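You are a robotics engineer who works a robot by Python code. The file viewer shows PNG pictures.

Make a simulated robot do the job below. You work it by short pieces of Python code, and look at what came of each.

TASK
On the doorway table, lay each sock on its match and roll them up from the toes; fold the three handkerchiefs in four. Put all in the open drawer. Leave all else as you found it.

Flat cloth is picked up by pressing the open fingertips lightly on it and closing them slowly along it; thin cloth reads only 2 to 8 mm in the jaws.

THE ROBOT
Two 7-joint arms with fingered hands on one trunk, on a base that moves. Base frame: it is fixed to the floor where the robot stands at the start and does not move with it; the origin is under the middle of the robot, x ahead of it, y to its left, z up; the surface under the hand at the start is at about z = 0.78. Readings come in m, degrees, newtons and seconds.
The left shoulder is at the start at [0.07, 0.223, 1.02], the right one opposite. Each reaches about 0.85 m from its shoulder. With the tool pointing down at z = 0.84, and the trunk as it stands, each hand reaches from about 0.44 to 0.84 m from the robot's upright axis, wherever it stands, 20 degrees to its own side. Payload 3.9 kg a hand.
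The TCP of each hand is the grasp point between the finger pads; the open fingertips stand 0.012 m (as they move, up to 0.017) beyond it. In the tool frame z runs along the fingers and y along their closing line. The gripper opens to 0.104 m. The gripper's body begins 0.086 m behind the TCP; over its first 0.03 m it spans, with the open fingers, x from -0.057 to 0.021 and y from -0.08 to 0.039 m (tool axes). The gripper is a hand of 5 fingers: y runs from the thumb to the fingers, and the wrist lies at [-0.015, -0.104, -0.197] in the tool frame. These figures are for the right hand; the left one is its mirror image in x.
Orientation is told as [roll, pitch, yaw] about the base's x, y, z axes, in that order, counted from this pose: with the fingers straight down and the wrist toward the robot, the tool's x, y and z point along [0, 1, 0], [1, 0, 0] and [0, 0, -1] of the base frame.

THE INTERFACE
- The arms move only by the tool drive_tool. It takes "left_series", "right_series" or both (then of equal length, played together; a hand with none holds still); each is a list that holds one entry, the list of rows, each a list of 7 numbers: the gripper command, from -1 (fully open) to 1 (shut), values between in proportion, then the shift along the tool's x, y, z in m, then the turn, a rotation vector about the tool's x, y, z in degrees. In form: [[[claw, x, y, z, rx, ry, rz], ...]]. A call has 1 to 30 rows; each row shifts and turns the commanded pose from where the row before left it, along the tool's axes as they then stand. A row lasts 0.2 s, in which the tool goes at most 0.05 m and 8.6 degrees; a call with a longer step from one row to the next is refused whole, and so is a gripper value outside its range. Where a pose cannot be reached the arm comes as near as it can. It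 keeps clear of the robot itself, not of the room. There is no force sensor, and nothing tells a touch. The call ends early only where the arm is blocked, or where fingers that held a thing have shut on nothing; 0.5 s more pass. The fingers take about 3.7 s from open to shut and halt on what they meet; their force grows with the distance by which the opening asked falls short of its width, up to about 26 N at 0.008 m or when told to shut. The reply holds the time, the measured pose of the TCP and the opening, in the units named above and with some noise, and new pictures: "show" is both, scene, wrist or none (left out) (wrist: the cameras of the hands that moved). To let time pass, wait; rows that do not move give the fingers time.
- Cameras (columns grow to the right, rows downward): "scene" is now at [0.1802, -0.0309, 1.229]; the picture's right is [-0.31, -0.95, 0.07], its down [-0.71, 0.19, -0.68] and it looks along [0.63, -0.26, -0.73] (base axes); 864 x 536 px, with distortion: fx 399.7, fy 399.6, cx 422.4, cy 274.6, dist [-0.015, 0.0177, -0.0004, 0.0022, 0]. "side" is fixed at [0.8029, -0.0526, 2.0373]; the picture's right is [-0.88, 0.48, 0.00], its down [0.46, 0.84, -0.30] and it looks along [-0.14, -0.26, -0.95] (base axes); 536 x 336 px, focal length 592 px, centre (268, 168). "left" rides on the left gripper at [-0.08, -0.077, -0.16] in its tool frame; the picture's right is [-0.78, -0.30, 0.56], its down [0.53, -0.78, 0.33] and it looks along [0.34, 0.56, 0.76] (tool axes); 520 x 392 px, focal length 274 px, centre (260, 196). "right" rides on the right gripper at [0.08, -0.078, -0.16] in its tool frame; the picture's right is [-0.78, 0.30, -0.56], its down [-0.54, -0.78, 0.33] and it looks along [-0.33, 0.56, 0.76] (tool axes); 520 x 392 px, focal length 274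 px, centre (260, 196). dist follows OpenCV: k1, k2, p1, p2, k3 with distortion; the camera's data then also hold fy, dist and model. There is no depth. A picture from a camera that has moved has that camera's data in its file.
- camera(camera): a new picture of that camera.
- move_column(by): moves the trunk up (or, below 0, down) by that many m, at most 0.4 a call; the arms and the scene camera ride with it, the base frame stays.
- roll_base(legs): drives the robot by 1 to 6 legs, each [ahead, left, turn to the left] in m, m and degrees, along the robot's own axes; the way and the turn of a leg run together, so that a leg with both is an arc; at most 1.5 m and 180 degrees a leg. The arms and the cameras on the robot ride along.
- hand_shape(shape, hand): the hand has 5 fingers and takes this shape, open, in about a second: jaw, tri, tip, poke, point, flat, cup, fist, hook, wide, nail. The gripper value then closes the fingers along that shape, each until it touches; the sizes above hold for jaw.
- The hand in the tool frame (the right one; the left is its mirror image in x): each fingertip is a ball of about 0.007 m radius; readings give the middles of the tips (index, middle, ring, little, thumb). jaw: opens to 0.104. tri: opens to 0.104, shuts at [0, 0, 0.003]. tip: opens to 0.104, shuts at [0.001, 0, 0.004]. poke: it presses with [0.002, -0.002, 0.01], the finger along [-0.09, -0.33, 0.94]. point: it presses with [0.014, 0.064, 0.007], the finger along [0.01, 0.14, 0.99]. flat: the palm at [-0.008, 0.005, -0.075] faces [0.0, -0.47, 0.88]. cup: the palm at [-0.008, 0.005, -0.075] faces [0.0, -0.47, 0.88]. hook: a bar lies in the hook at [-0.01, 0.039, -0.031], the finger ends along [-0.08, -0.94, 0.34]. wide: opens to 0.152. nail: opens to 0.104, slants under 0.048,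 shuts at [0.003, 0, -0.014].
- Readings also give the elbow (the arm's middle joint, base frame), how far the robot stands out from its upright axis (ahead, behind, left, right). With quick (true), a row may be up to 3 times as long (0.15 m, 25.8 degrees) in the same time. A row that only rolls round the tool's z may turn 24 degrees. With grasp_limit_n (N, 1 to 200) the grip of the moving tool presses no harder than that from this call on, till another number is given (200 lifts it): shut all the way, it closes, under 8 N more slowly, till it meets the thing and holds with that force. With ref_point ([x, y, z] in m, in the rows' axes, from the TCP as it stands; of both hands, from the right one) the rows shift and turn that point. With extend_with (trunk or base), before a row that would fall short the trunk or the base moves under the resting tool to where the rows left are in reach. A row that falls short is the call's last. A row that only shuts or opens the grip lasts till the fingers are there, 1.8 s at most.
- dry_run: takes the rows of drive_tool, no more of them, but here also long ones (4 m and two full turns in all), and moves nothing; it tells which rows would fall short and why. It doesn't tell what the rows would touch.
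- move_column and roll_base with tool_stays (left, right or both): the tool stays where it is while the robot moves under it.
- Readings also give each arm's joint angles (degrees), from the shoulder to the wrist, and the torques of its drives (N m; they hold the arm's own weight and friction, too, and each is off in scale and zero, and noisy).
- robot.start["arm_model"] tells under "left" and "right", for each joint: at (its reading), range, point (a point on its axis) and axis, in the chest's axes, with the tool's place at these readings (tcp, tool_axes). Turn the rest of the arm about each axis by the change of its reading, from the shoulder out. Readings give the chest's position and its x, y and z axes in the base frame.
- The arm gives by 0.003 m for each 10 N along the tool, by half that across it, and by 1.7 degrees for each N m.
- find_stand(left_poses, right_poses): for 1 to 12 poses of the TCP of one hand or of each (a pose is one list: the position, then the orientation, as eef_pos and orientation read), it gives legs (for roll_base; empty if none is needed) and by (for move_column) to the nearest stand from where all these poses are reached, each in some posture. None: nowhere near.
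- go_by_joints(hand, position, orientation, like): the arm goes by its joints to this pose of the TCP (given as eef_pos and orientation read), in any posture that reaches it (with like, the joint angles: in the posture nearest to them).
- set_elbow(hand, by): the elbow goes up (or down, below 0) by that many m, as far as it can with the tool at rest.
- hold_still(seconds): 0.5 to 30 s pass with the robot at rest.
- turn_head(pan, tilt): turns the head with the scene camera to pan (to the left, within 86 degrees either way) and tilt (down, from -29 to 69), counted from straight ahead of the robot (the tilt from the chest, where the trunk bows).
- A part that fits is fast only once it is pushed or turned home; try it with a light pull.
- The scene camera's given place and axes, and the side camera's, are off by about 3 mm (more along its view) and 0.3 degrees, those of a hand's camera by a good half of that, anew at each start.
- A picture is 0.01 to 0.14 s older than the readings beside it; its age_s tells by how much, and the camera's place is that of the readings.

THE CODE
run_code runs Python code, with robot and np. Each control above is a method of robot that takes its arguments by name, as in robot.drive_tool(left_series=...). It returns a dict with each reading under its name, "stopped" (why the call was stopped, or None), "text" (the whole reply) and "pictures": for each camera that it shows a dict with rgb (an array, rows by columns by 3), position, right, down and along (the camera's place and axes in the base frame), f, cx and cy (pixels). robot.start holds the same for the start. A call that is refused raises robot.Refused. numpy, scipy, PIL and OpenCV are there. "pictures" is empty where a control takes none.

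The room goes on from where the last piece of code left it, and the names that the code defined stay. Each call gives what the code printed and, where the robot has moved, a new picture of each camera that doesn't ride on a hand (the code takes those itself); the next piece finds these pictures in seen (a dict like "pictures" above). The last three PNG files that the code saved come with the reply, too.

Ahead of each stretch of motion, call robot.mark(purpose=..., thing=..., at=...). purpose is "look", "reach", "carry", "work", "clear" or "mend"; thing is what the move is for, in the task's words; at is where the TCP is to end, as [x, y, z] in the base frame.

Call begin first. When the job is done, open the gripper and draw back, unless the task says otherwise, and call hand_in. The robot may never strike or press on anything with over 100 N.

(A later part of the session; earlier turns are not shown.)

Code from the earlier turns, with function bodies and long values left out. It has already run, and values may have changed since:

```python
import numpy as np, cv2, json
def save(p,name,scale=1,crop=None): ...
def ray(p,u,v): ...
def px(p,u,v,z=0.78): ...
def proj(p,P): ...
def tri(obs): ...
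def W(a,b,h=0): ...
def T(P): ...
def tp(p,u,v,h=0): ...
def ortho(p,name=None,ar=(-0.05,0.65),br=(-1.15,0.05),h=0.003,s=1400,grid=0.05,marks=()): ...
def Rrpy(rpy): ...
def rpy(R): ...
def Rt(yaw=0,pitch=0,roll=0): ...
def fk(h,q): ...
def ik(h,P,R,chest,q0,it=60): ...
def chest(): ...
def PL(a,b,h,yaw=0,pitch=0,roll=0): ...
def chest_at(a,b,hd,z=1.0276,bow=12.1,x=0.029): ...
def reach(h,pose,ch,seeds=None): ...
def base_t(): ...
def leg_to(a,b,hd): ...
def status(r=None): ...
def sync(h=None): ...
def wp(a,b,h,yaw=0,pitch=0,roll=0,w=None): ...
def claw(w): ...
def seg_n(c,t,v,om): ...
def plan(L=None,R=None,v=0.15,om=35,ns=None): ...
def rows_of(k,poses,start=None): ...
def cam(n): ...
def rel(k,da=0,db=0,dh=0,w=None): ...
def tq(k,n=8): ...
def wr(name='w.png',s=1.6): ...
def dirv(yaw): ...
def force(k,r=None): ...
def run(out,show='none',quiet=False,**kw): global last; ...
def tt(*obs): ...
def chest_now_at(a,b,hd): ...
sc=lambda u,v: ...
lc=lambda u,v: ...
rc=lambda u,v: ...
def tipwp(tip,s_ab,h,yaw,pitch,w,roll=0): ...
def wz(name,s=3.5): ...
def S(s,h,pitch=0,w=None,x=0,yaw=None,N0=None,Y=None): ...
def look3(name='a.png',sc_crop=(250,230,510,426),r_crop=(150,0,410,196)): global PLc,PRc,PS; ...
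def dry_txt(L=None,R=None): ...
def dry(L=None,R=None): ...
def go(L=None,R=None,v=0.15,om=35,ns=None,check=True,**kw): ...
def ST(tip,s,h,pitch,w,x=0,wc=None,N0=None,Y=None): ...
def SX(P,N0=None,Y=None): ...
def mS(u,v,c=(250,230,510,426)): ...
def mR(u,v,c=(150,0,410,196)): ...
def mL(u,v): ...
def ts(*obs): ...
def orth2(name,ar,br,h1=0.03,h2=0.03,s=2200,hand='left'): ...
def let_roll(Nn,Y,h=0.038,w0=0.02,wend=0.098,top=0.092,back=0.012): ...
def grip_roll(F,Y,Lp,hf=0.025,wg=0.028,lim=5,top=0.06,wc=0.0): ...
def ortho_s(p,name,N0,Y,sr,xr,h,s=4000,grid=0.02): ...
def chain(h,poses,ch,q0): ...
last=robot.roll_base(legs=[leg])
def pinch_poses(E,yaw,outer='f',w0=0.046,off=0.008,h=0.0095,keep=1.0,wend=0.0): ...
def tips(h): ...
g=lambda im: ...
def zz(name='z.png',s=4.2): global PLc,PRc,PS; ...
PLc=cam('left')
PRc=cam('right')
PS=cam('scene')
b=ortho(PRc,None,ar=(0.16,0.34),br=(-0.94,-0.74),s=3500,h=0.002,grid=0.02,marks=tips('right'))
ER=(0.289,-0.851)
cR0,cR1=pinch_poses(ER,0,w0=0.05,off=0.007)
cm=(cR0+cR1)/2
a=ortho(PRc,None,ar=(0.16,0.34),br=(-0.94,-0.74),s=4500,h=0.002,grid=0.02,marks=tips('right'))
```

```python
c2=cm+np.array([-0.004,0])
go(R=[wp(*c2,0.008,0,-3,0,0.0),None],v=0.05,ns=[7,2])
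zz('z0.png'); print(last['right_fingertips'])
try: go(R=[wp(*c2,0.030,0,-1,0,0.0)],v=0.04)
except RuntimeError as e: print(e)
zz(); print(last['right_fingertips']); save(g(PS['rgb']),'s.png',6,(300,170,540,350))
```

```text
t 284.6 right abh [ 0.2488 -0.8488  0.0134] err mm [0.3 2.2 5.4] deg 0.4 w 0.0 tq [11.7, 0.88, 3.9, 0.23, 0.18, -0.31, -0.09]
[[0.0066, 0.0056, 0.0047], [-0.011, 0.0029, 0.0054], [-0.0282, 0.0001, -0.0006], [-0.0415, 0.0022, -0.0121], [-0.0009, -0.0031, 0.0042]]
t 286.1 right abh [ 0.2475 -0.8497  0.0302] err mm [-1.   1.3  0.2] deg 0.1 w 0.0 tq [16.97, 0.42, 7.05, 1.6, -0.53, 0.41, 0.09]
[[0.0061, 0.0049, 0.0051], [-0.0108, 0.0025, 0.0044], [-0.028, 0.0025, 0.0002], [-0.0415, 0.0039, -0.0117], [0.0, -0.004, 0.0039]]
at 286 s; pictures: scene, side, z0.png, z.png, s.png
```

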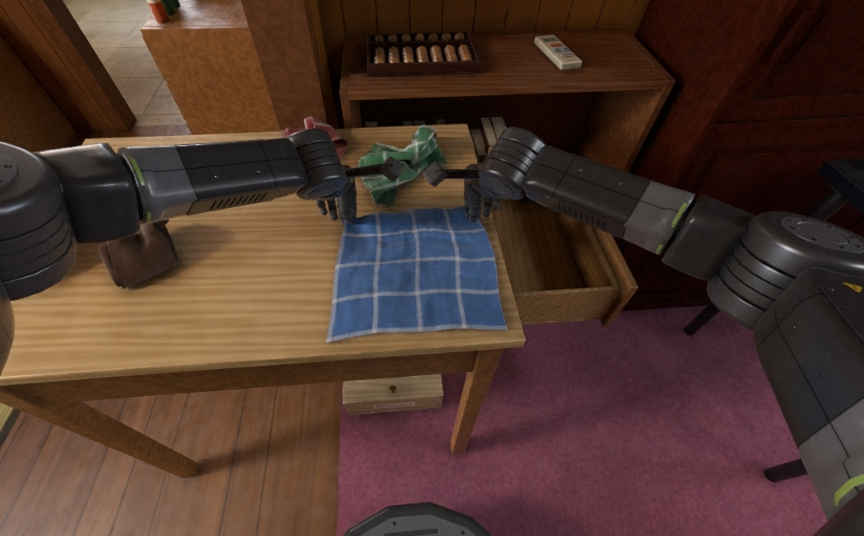

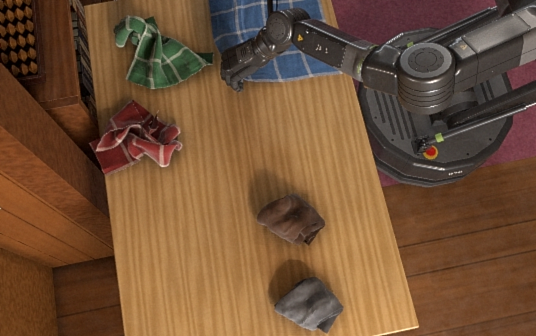

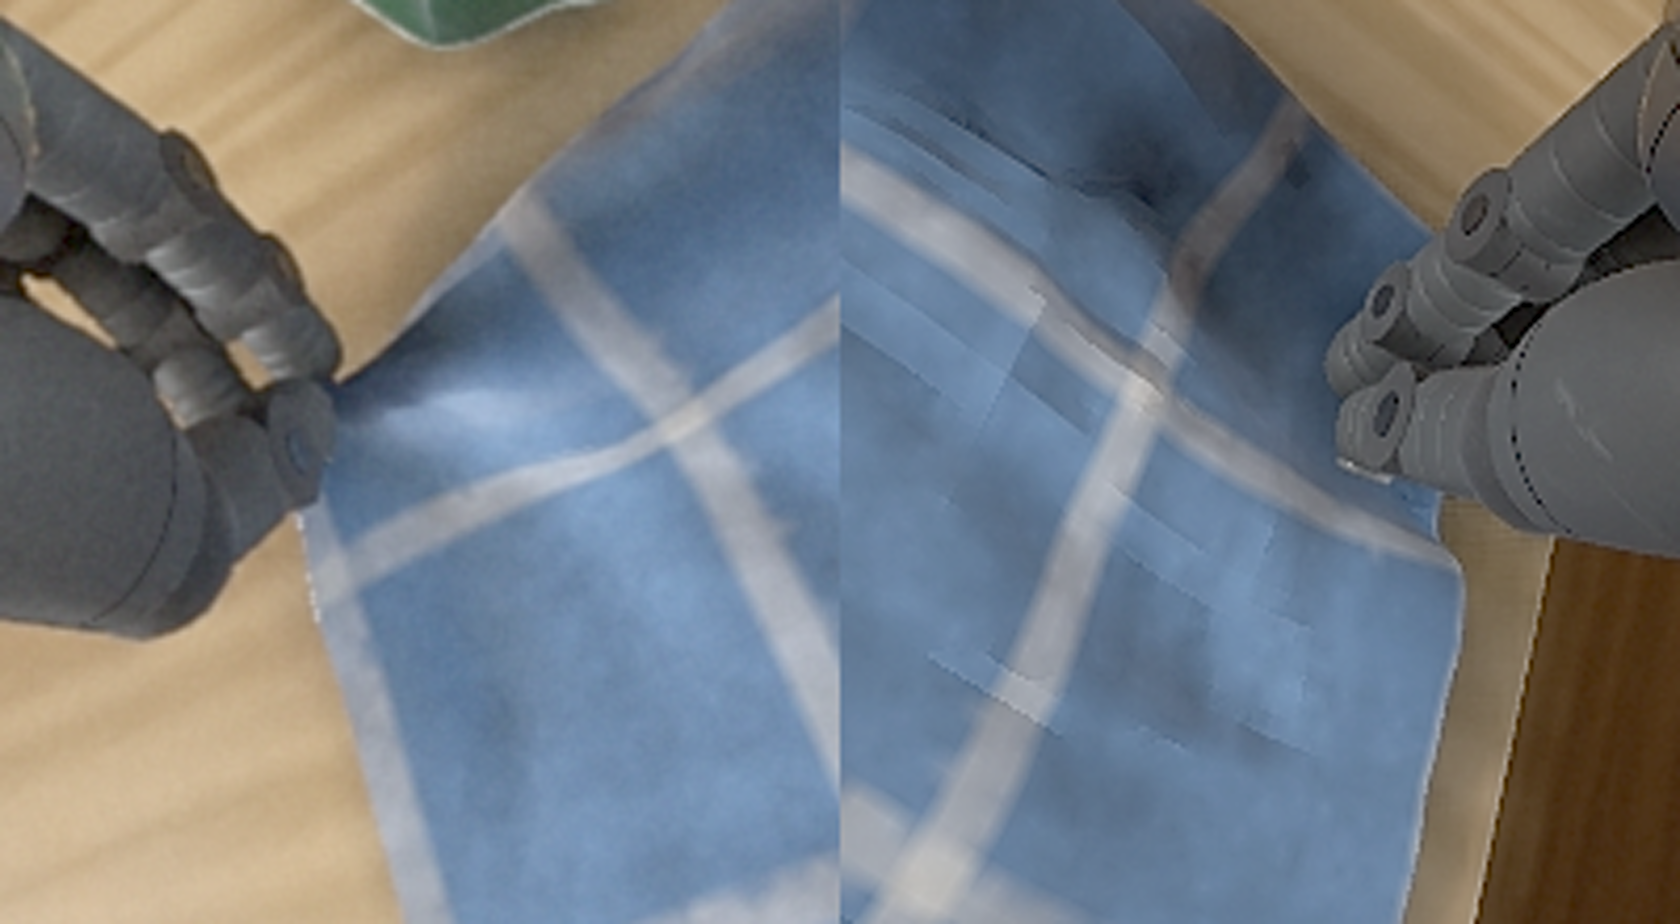

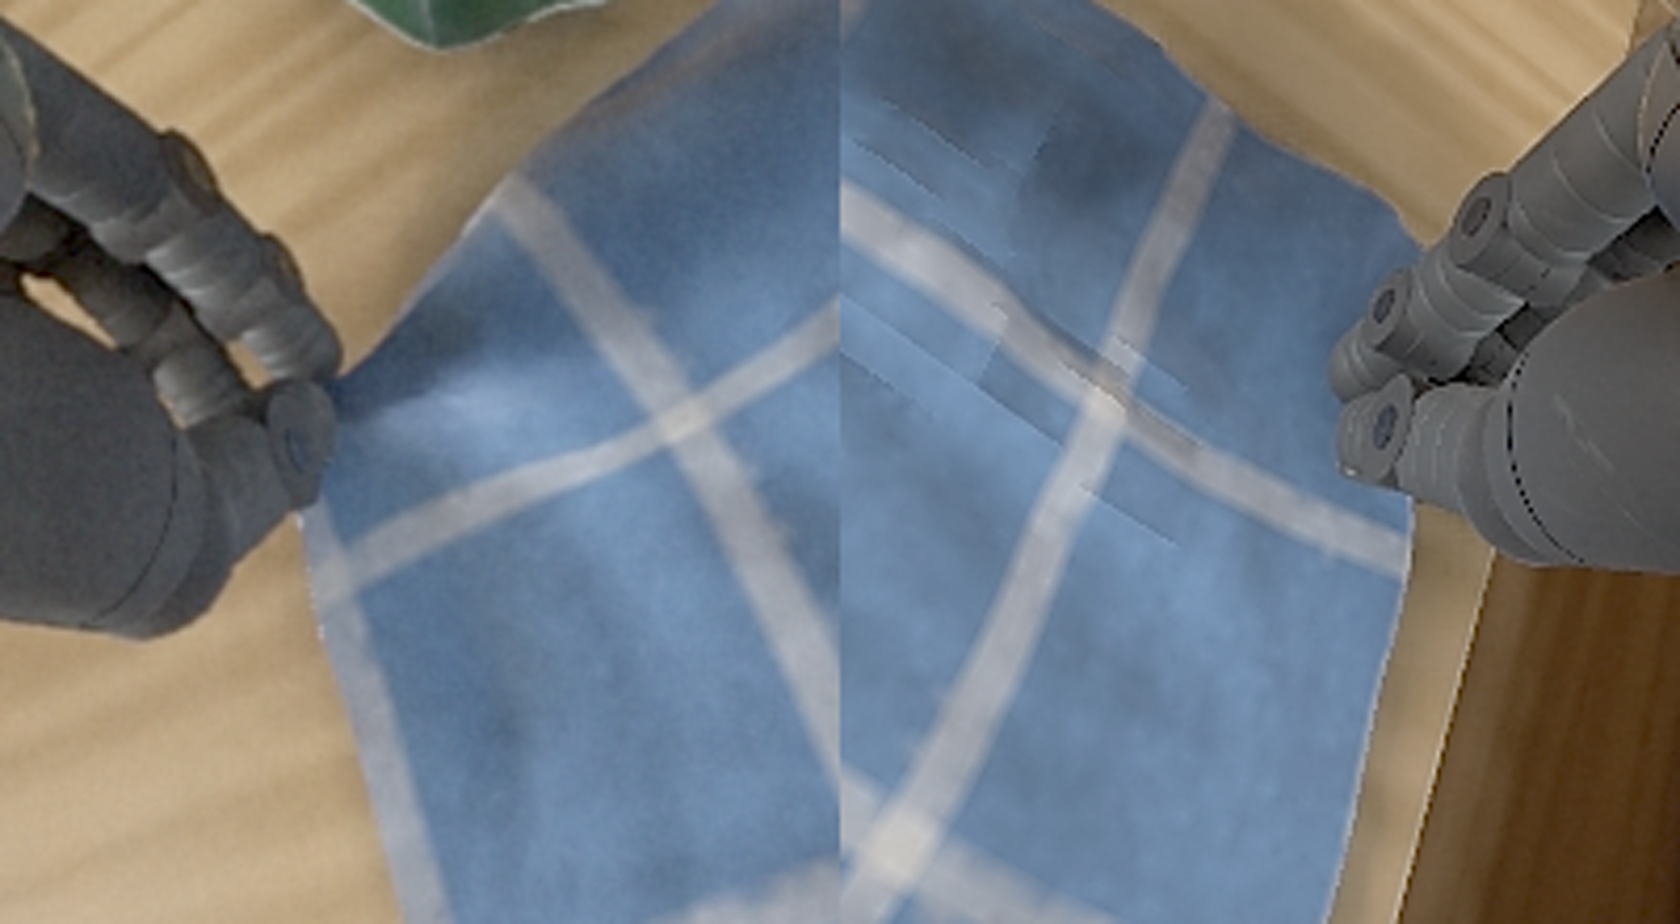

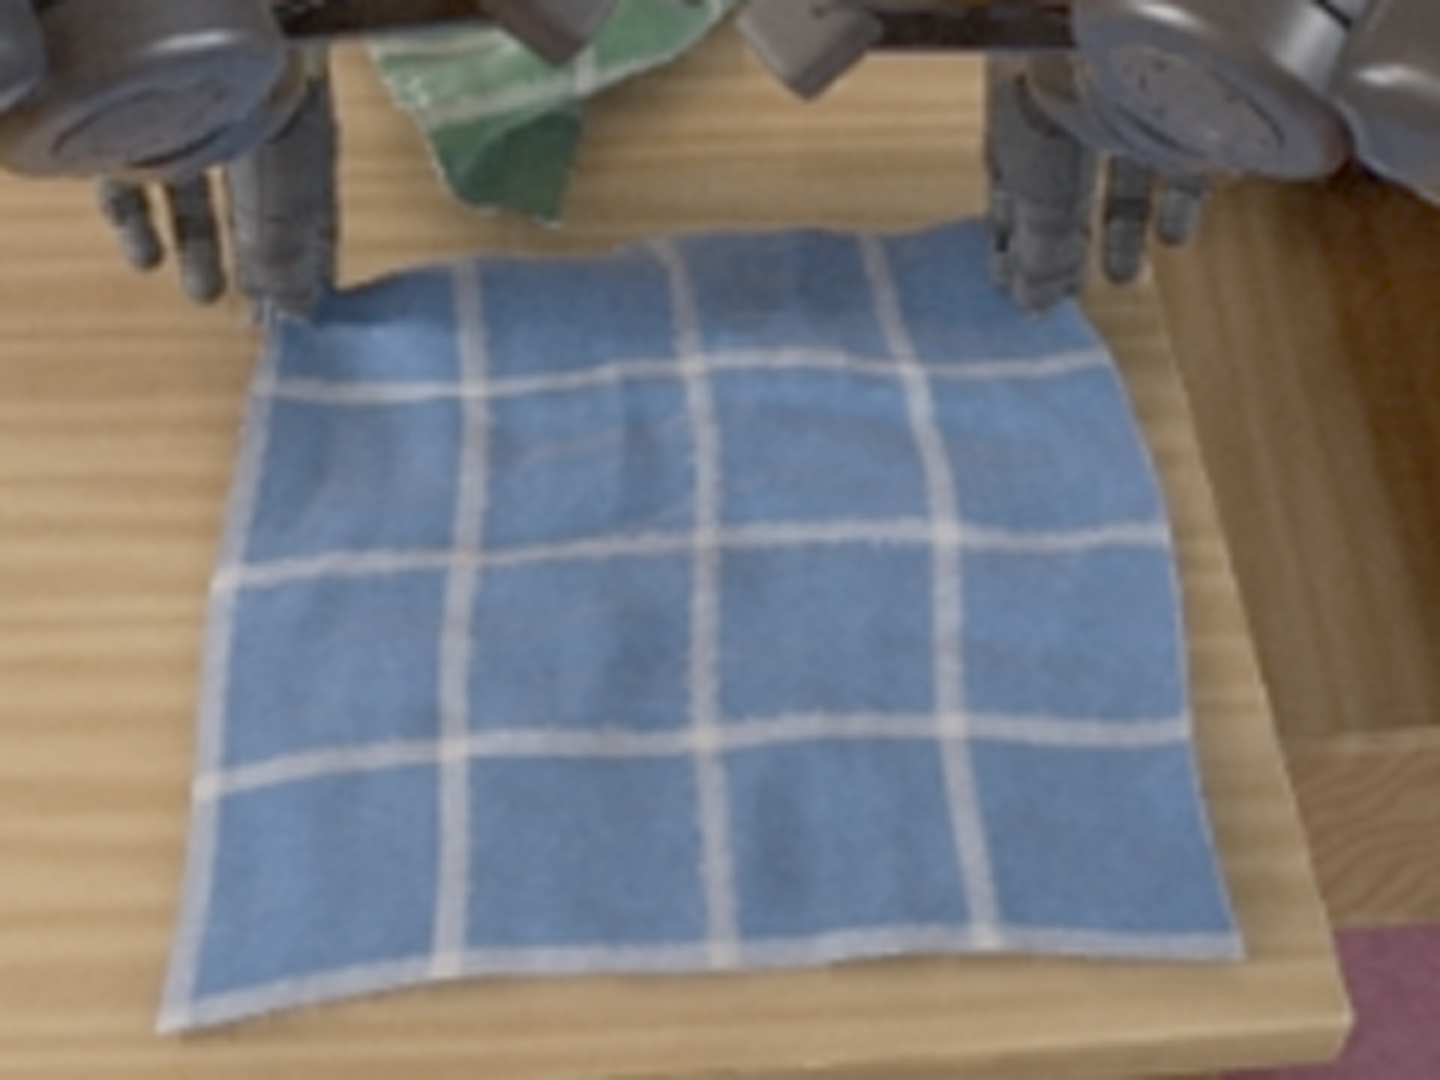

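```python
save(g(PLc['rgb'][0:190,100:420]),'a.png',5)
save(g(PRc['rgb'][0:130,0:320]),'b.png',5)
a=ortho(PLc,None,ar=(0.16,0.46),br=(-0.76,-0.58),s=3300,h=0.002,grid=0.02); b=ortho(PRc,None,ar=(0.16,0.46),br=(-0.91,-0.66),s=3300,h=0.002,grid=0.02)
save(g(np.hstack([a,b])),'o.png')
```

```text
at 286 s; pictures: a.png, b.png, o.png
```

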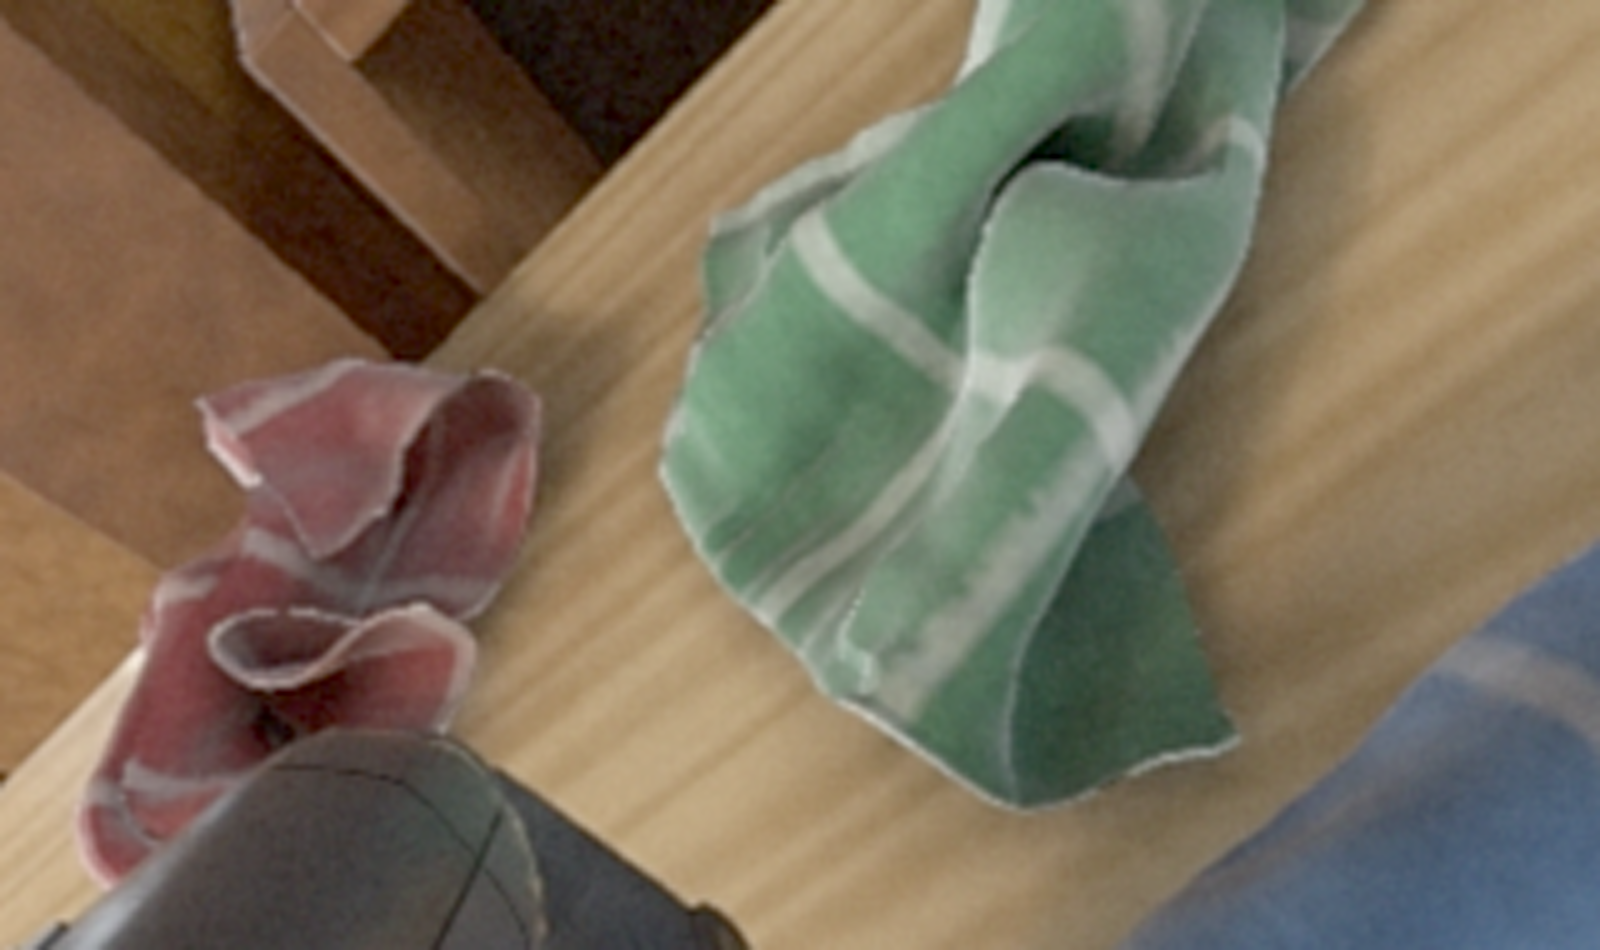

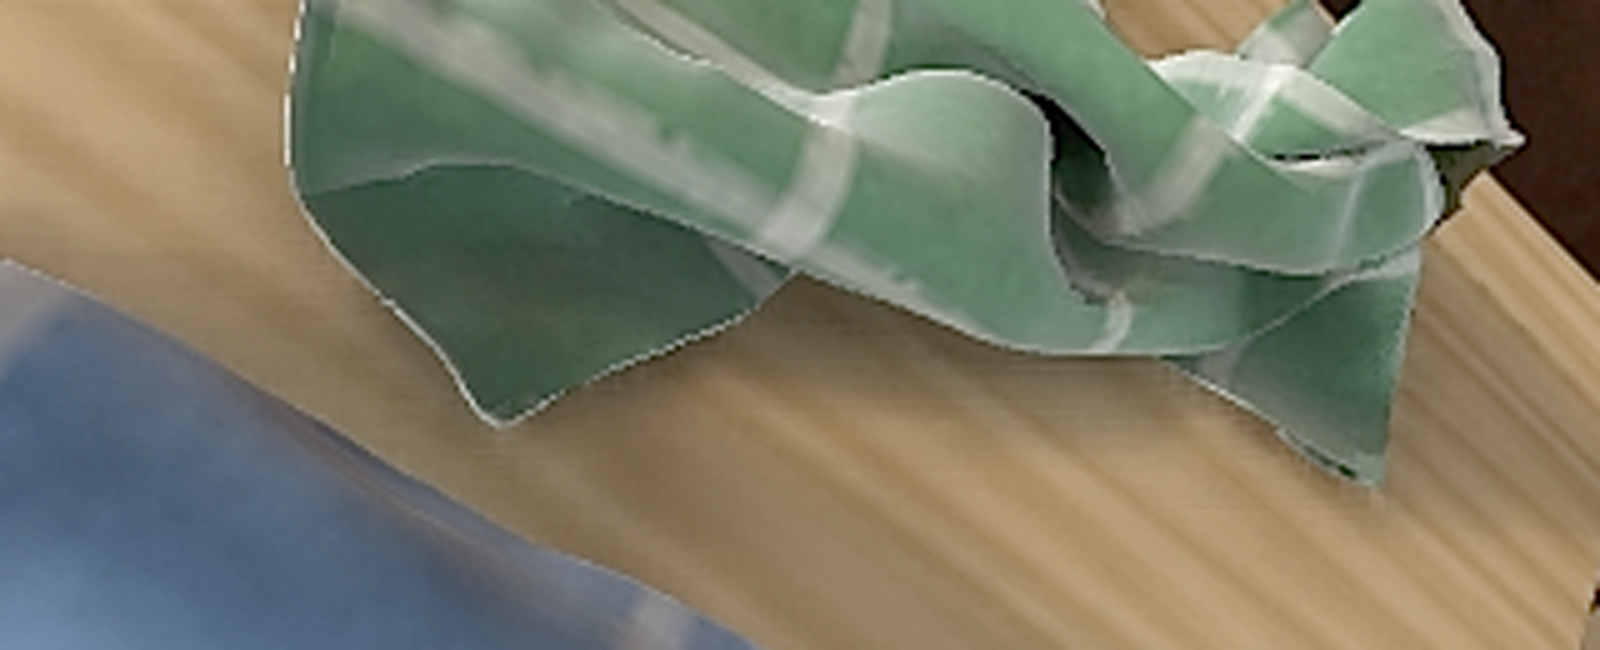

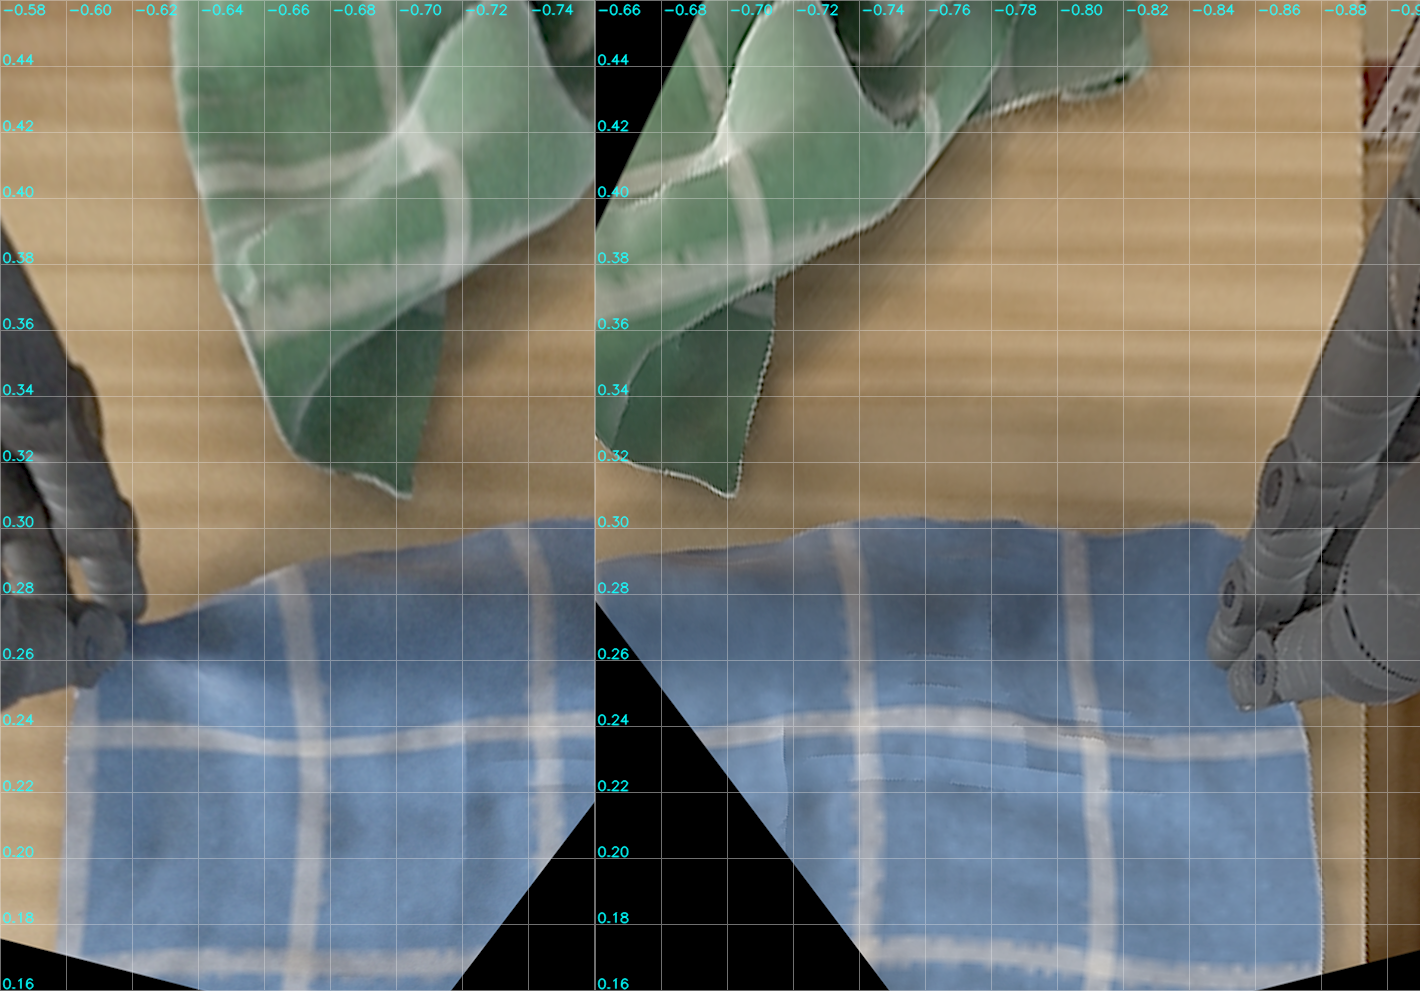

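```python
go(R=[wp(0.268,-0.848,0.032,0,-1,0,0.075)],v=0.05)
zz()
a=ortho(PRc,None,ar=(0.16,0.34),br=(-0.94,-0.74),s=4500,h=0.002,grid=0.02,marks=tips('right'))
save(g(a),'o.png'); save(g(PS['rgb']),'s.png',6,(300,170,540,350))
```

```text
t 291.9 right abh [ 0.2674 -0.8471  0.0324] err mm [-0.6  0.9  0.4] deg 0.1 w 0.0756 tq [17.43, 1.15, 6.96, 1.27, -0.56, 0.47, 0.06]
at 292 s; pictures: scene, side, z.png, o.png, s.png
```

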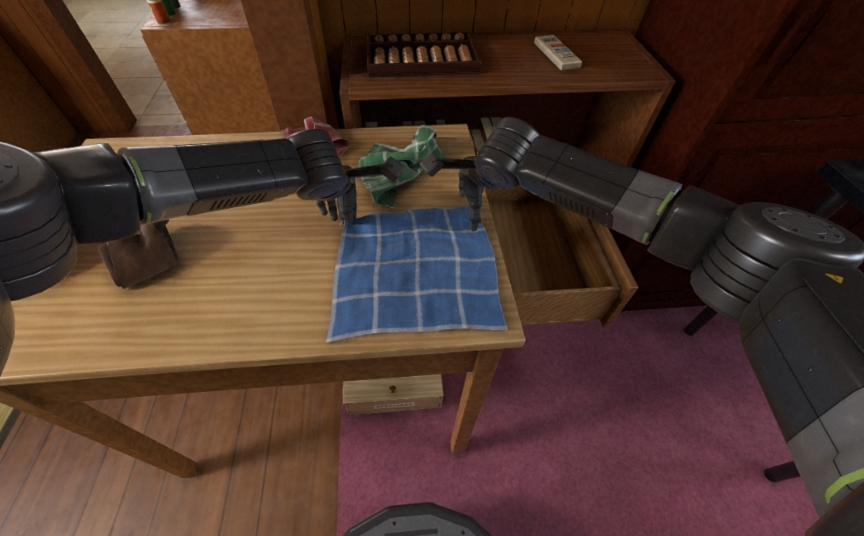

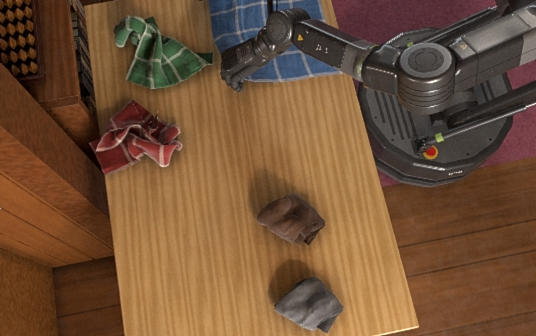

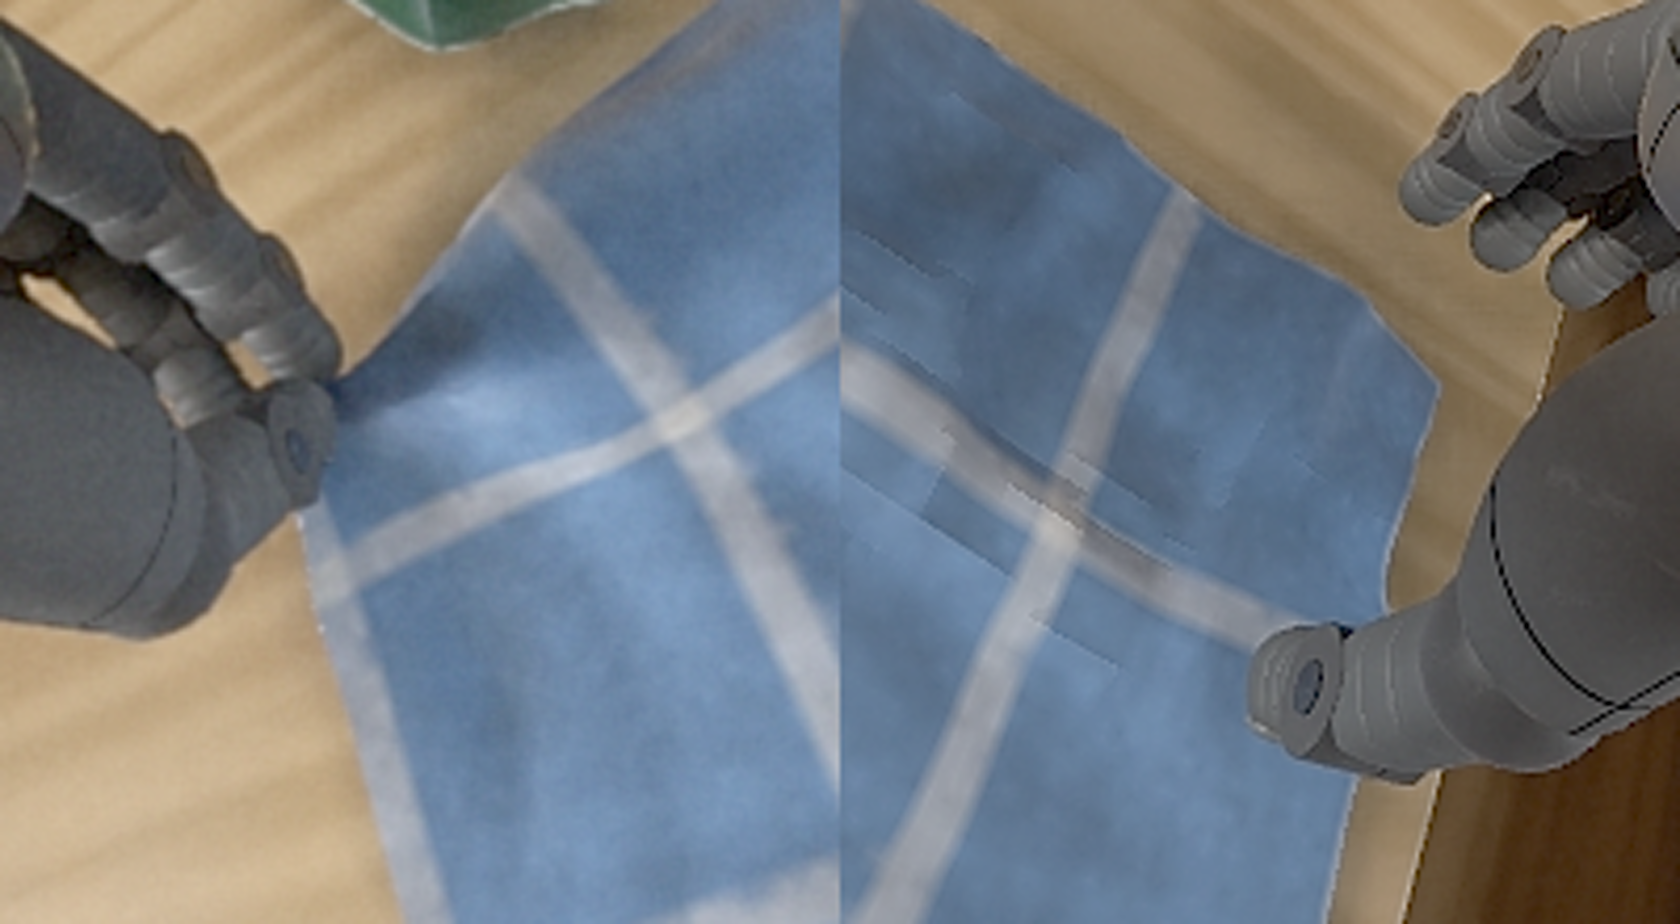

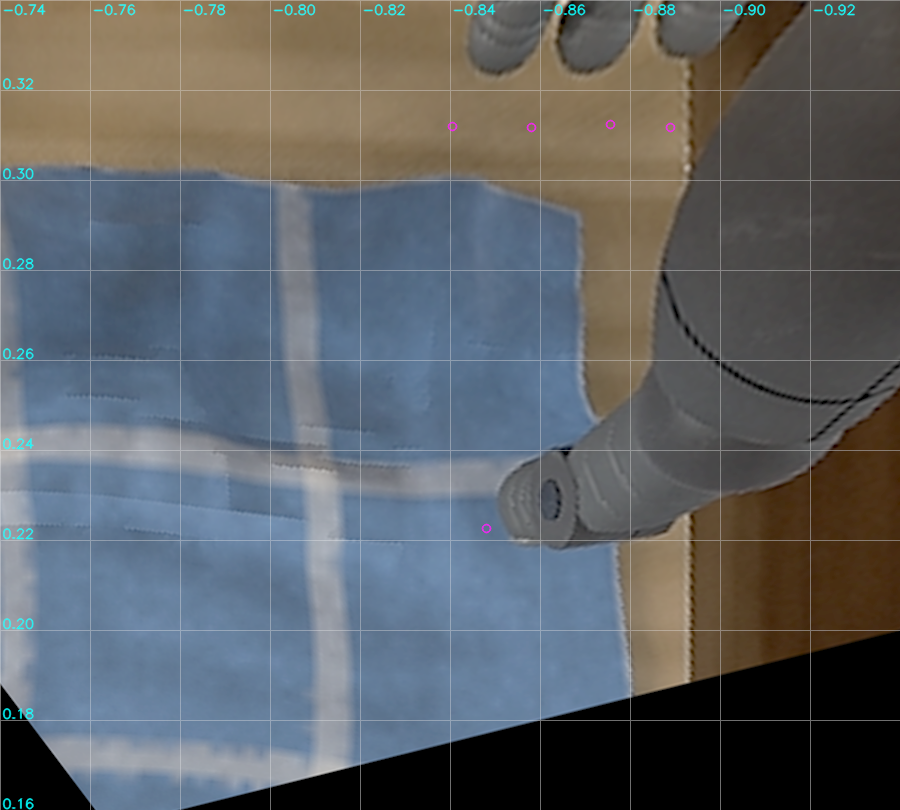

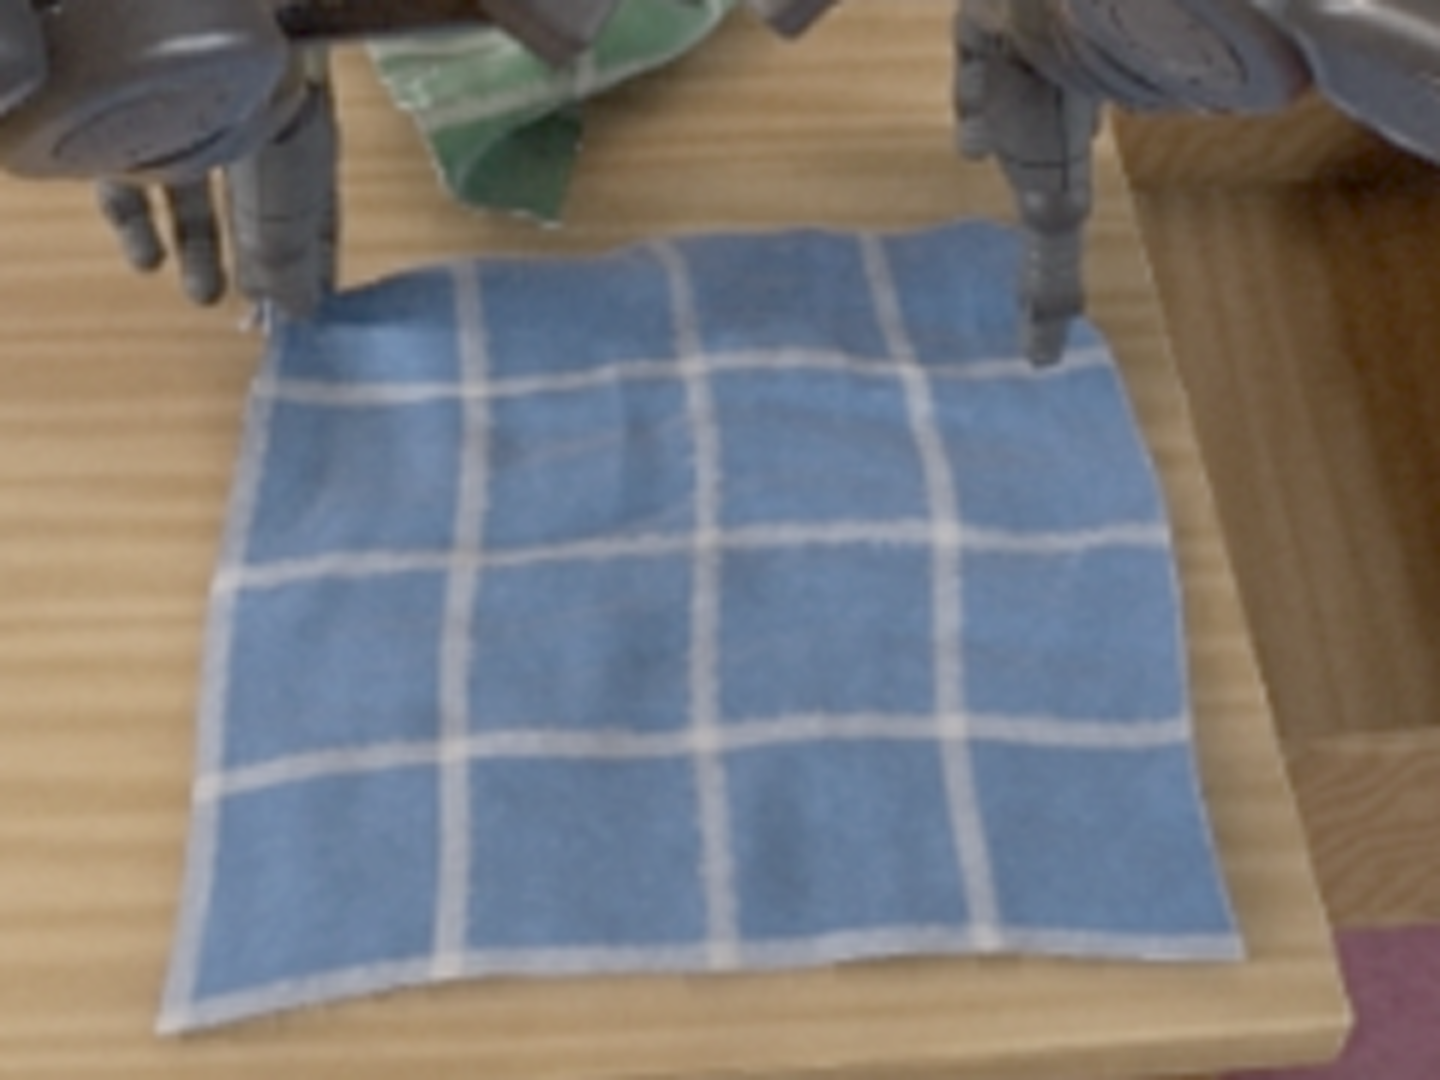

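```python
c0=np.array([0.2565,-0.848]); cm=c0+np.array([-0.008,0])
robot.mark(purpose="mend",thing="blue handkerchief",at=list(map(float,W(*cm,0.01))))
go(R=[wp(*c0,0.016,0,-1,0,0.062),wp(*c0,0.008,0,-1,0,0.062),wp(*cm,0.008,0,-1.5,0,0.03)],v=[0.04,0.02,0.05],ns=[0,2,7])
zz(); print(last['right_fingertips']); print(np.round(tips('right'),4))
```

```text
t 294.8 right abh [ 0.2475 -0.8466  0.013 ] err mm [-1.   1.4  5. ] deg 0.6 w 0.0316 tq [12.99, 0.71, 4.8, 0.07, -0.38, 0.23, 0.0]
[[0.0062, 0.0223, 0.0034], [-0.0112, 0.0221, 0.0034], [-0.028, 0.0227, 0.001], [-0.0434, 0.0244, -0.0114], [-0.0012, -0.0279, 0.0024]]
[[ 0.2699 -0.8403  0.01  ]
 [ 0.2697 -0.8577  0.0099]
 [ 0.2703 -0.8745  0.0123]
 [ 0.2718 -0.8899  0.0247]
 [ 0.2197 -0.8478  0.0102]]
at 295 s; pictures: scene, side, z.png
```

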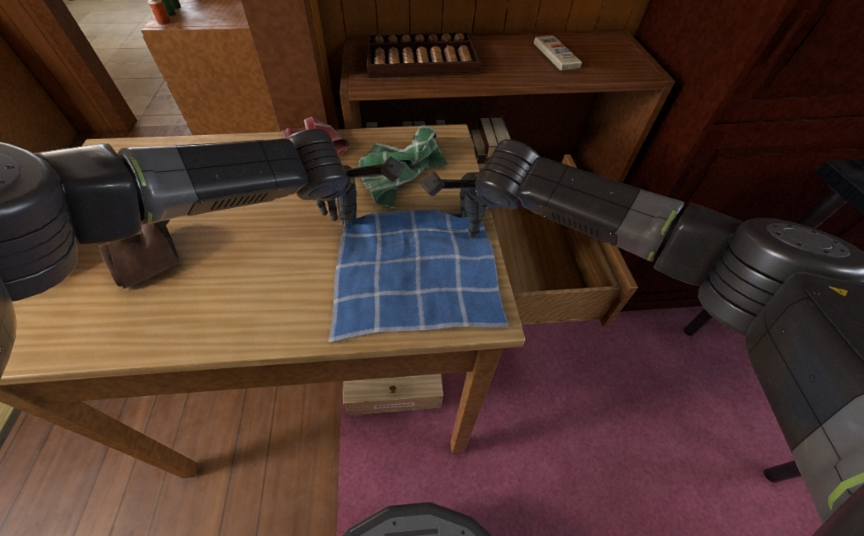

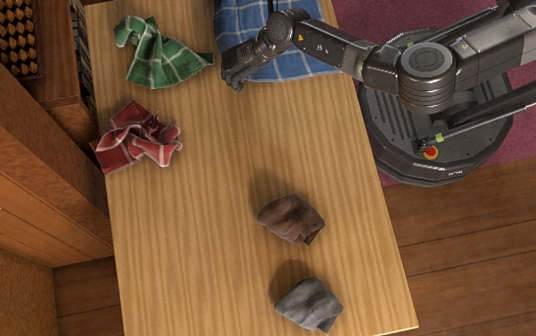

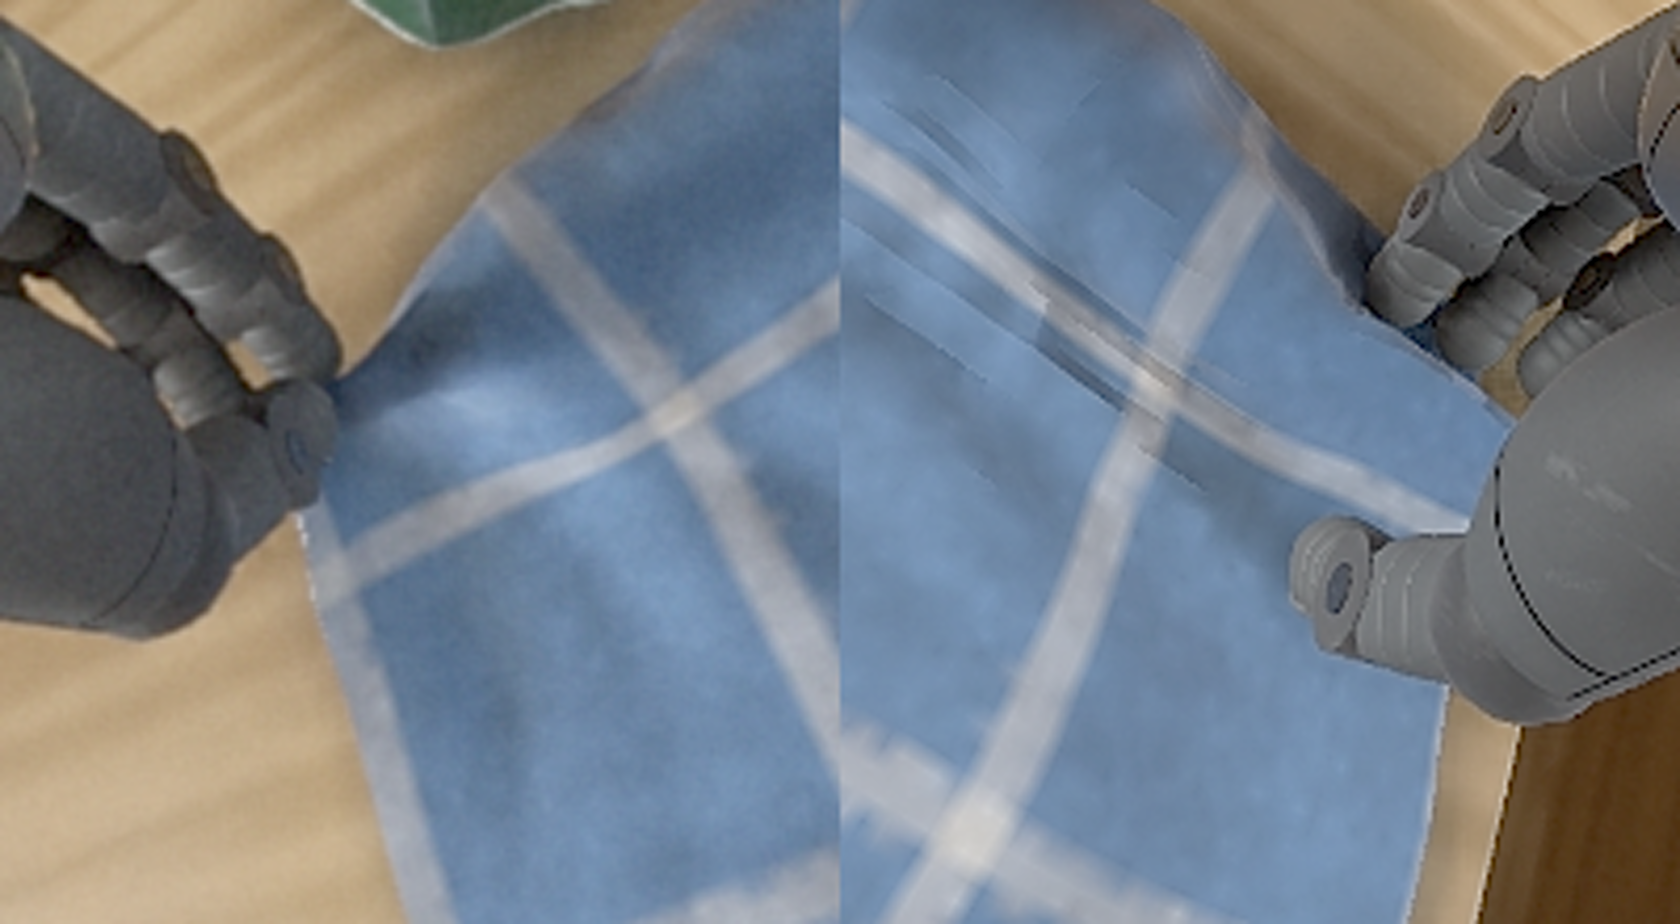

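```python
c2=cm+np.array([-0.005,0])
go(R=[wp(*c2,0.0105,0,-1.5,0,0.0),None],v=0.05,ns=[7,2])
zz('z0.png'); print(last['right_fingertips'])
try: go(R=[wp(*c2,0.032,0,-1,0,0.0)],v=0.04)
except RuntimeError as e: print(e)
zz(); print(last['right_fingertips']); save(g(PS['rgb']),'s.png',6,(300,170,540,350))
```

```text
t 298.4 right abh [ 0.243  -0.8472  0.0117] err mm [-0.5  0.8  1.2] deg 0.1 w 0.0108 tq [15.4, 1.16, 6.59, 1.3, -0.32, 0.32, 0.06]
[[0.0058, 0.012, 0.003], [-0.0112, 0.011, 0.0026], [-0.0281, 0.0099, -0.0003], [-0.0436, 0.0113, -0.0117], [0.0002, -0.0038, 0.0002]]
t 299.4 right abh [ 0.2425 -0.8475  0.0329] err mm [-1.   0.5  0.9] deg 0.1 w 0.0096 tq [16.93, 1.29, 7.53, 1.5, -0.55, 0.34, 0.09]
[[0.0058, 0.012, 0.003], [-0.0112, 0.011, 0.0026], [-0.0274, 0.0078, -0.0003], [-0.0431, 0.0111, -0.0124], [0.0015, -0.0034, 0.0002]]
at 299 s; pictures: scene, side, z0.png, z.png, s.png
```

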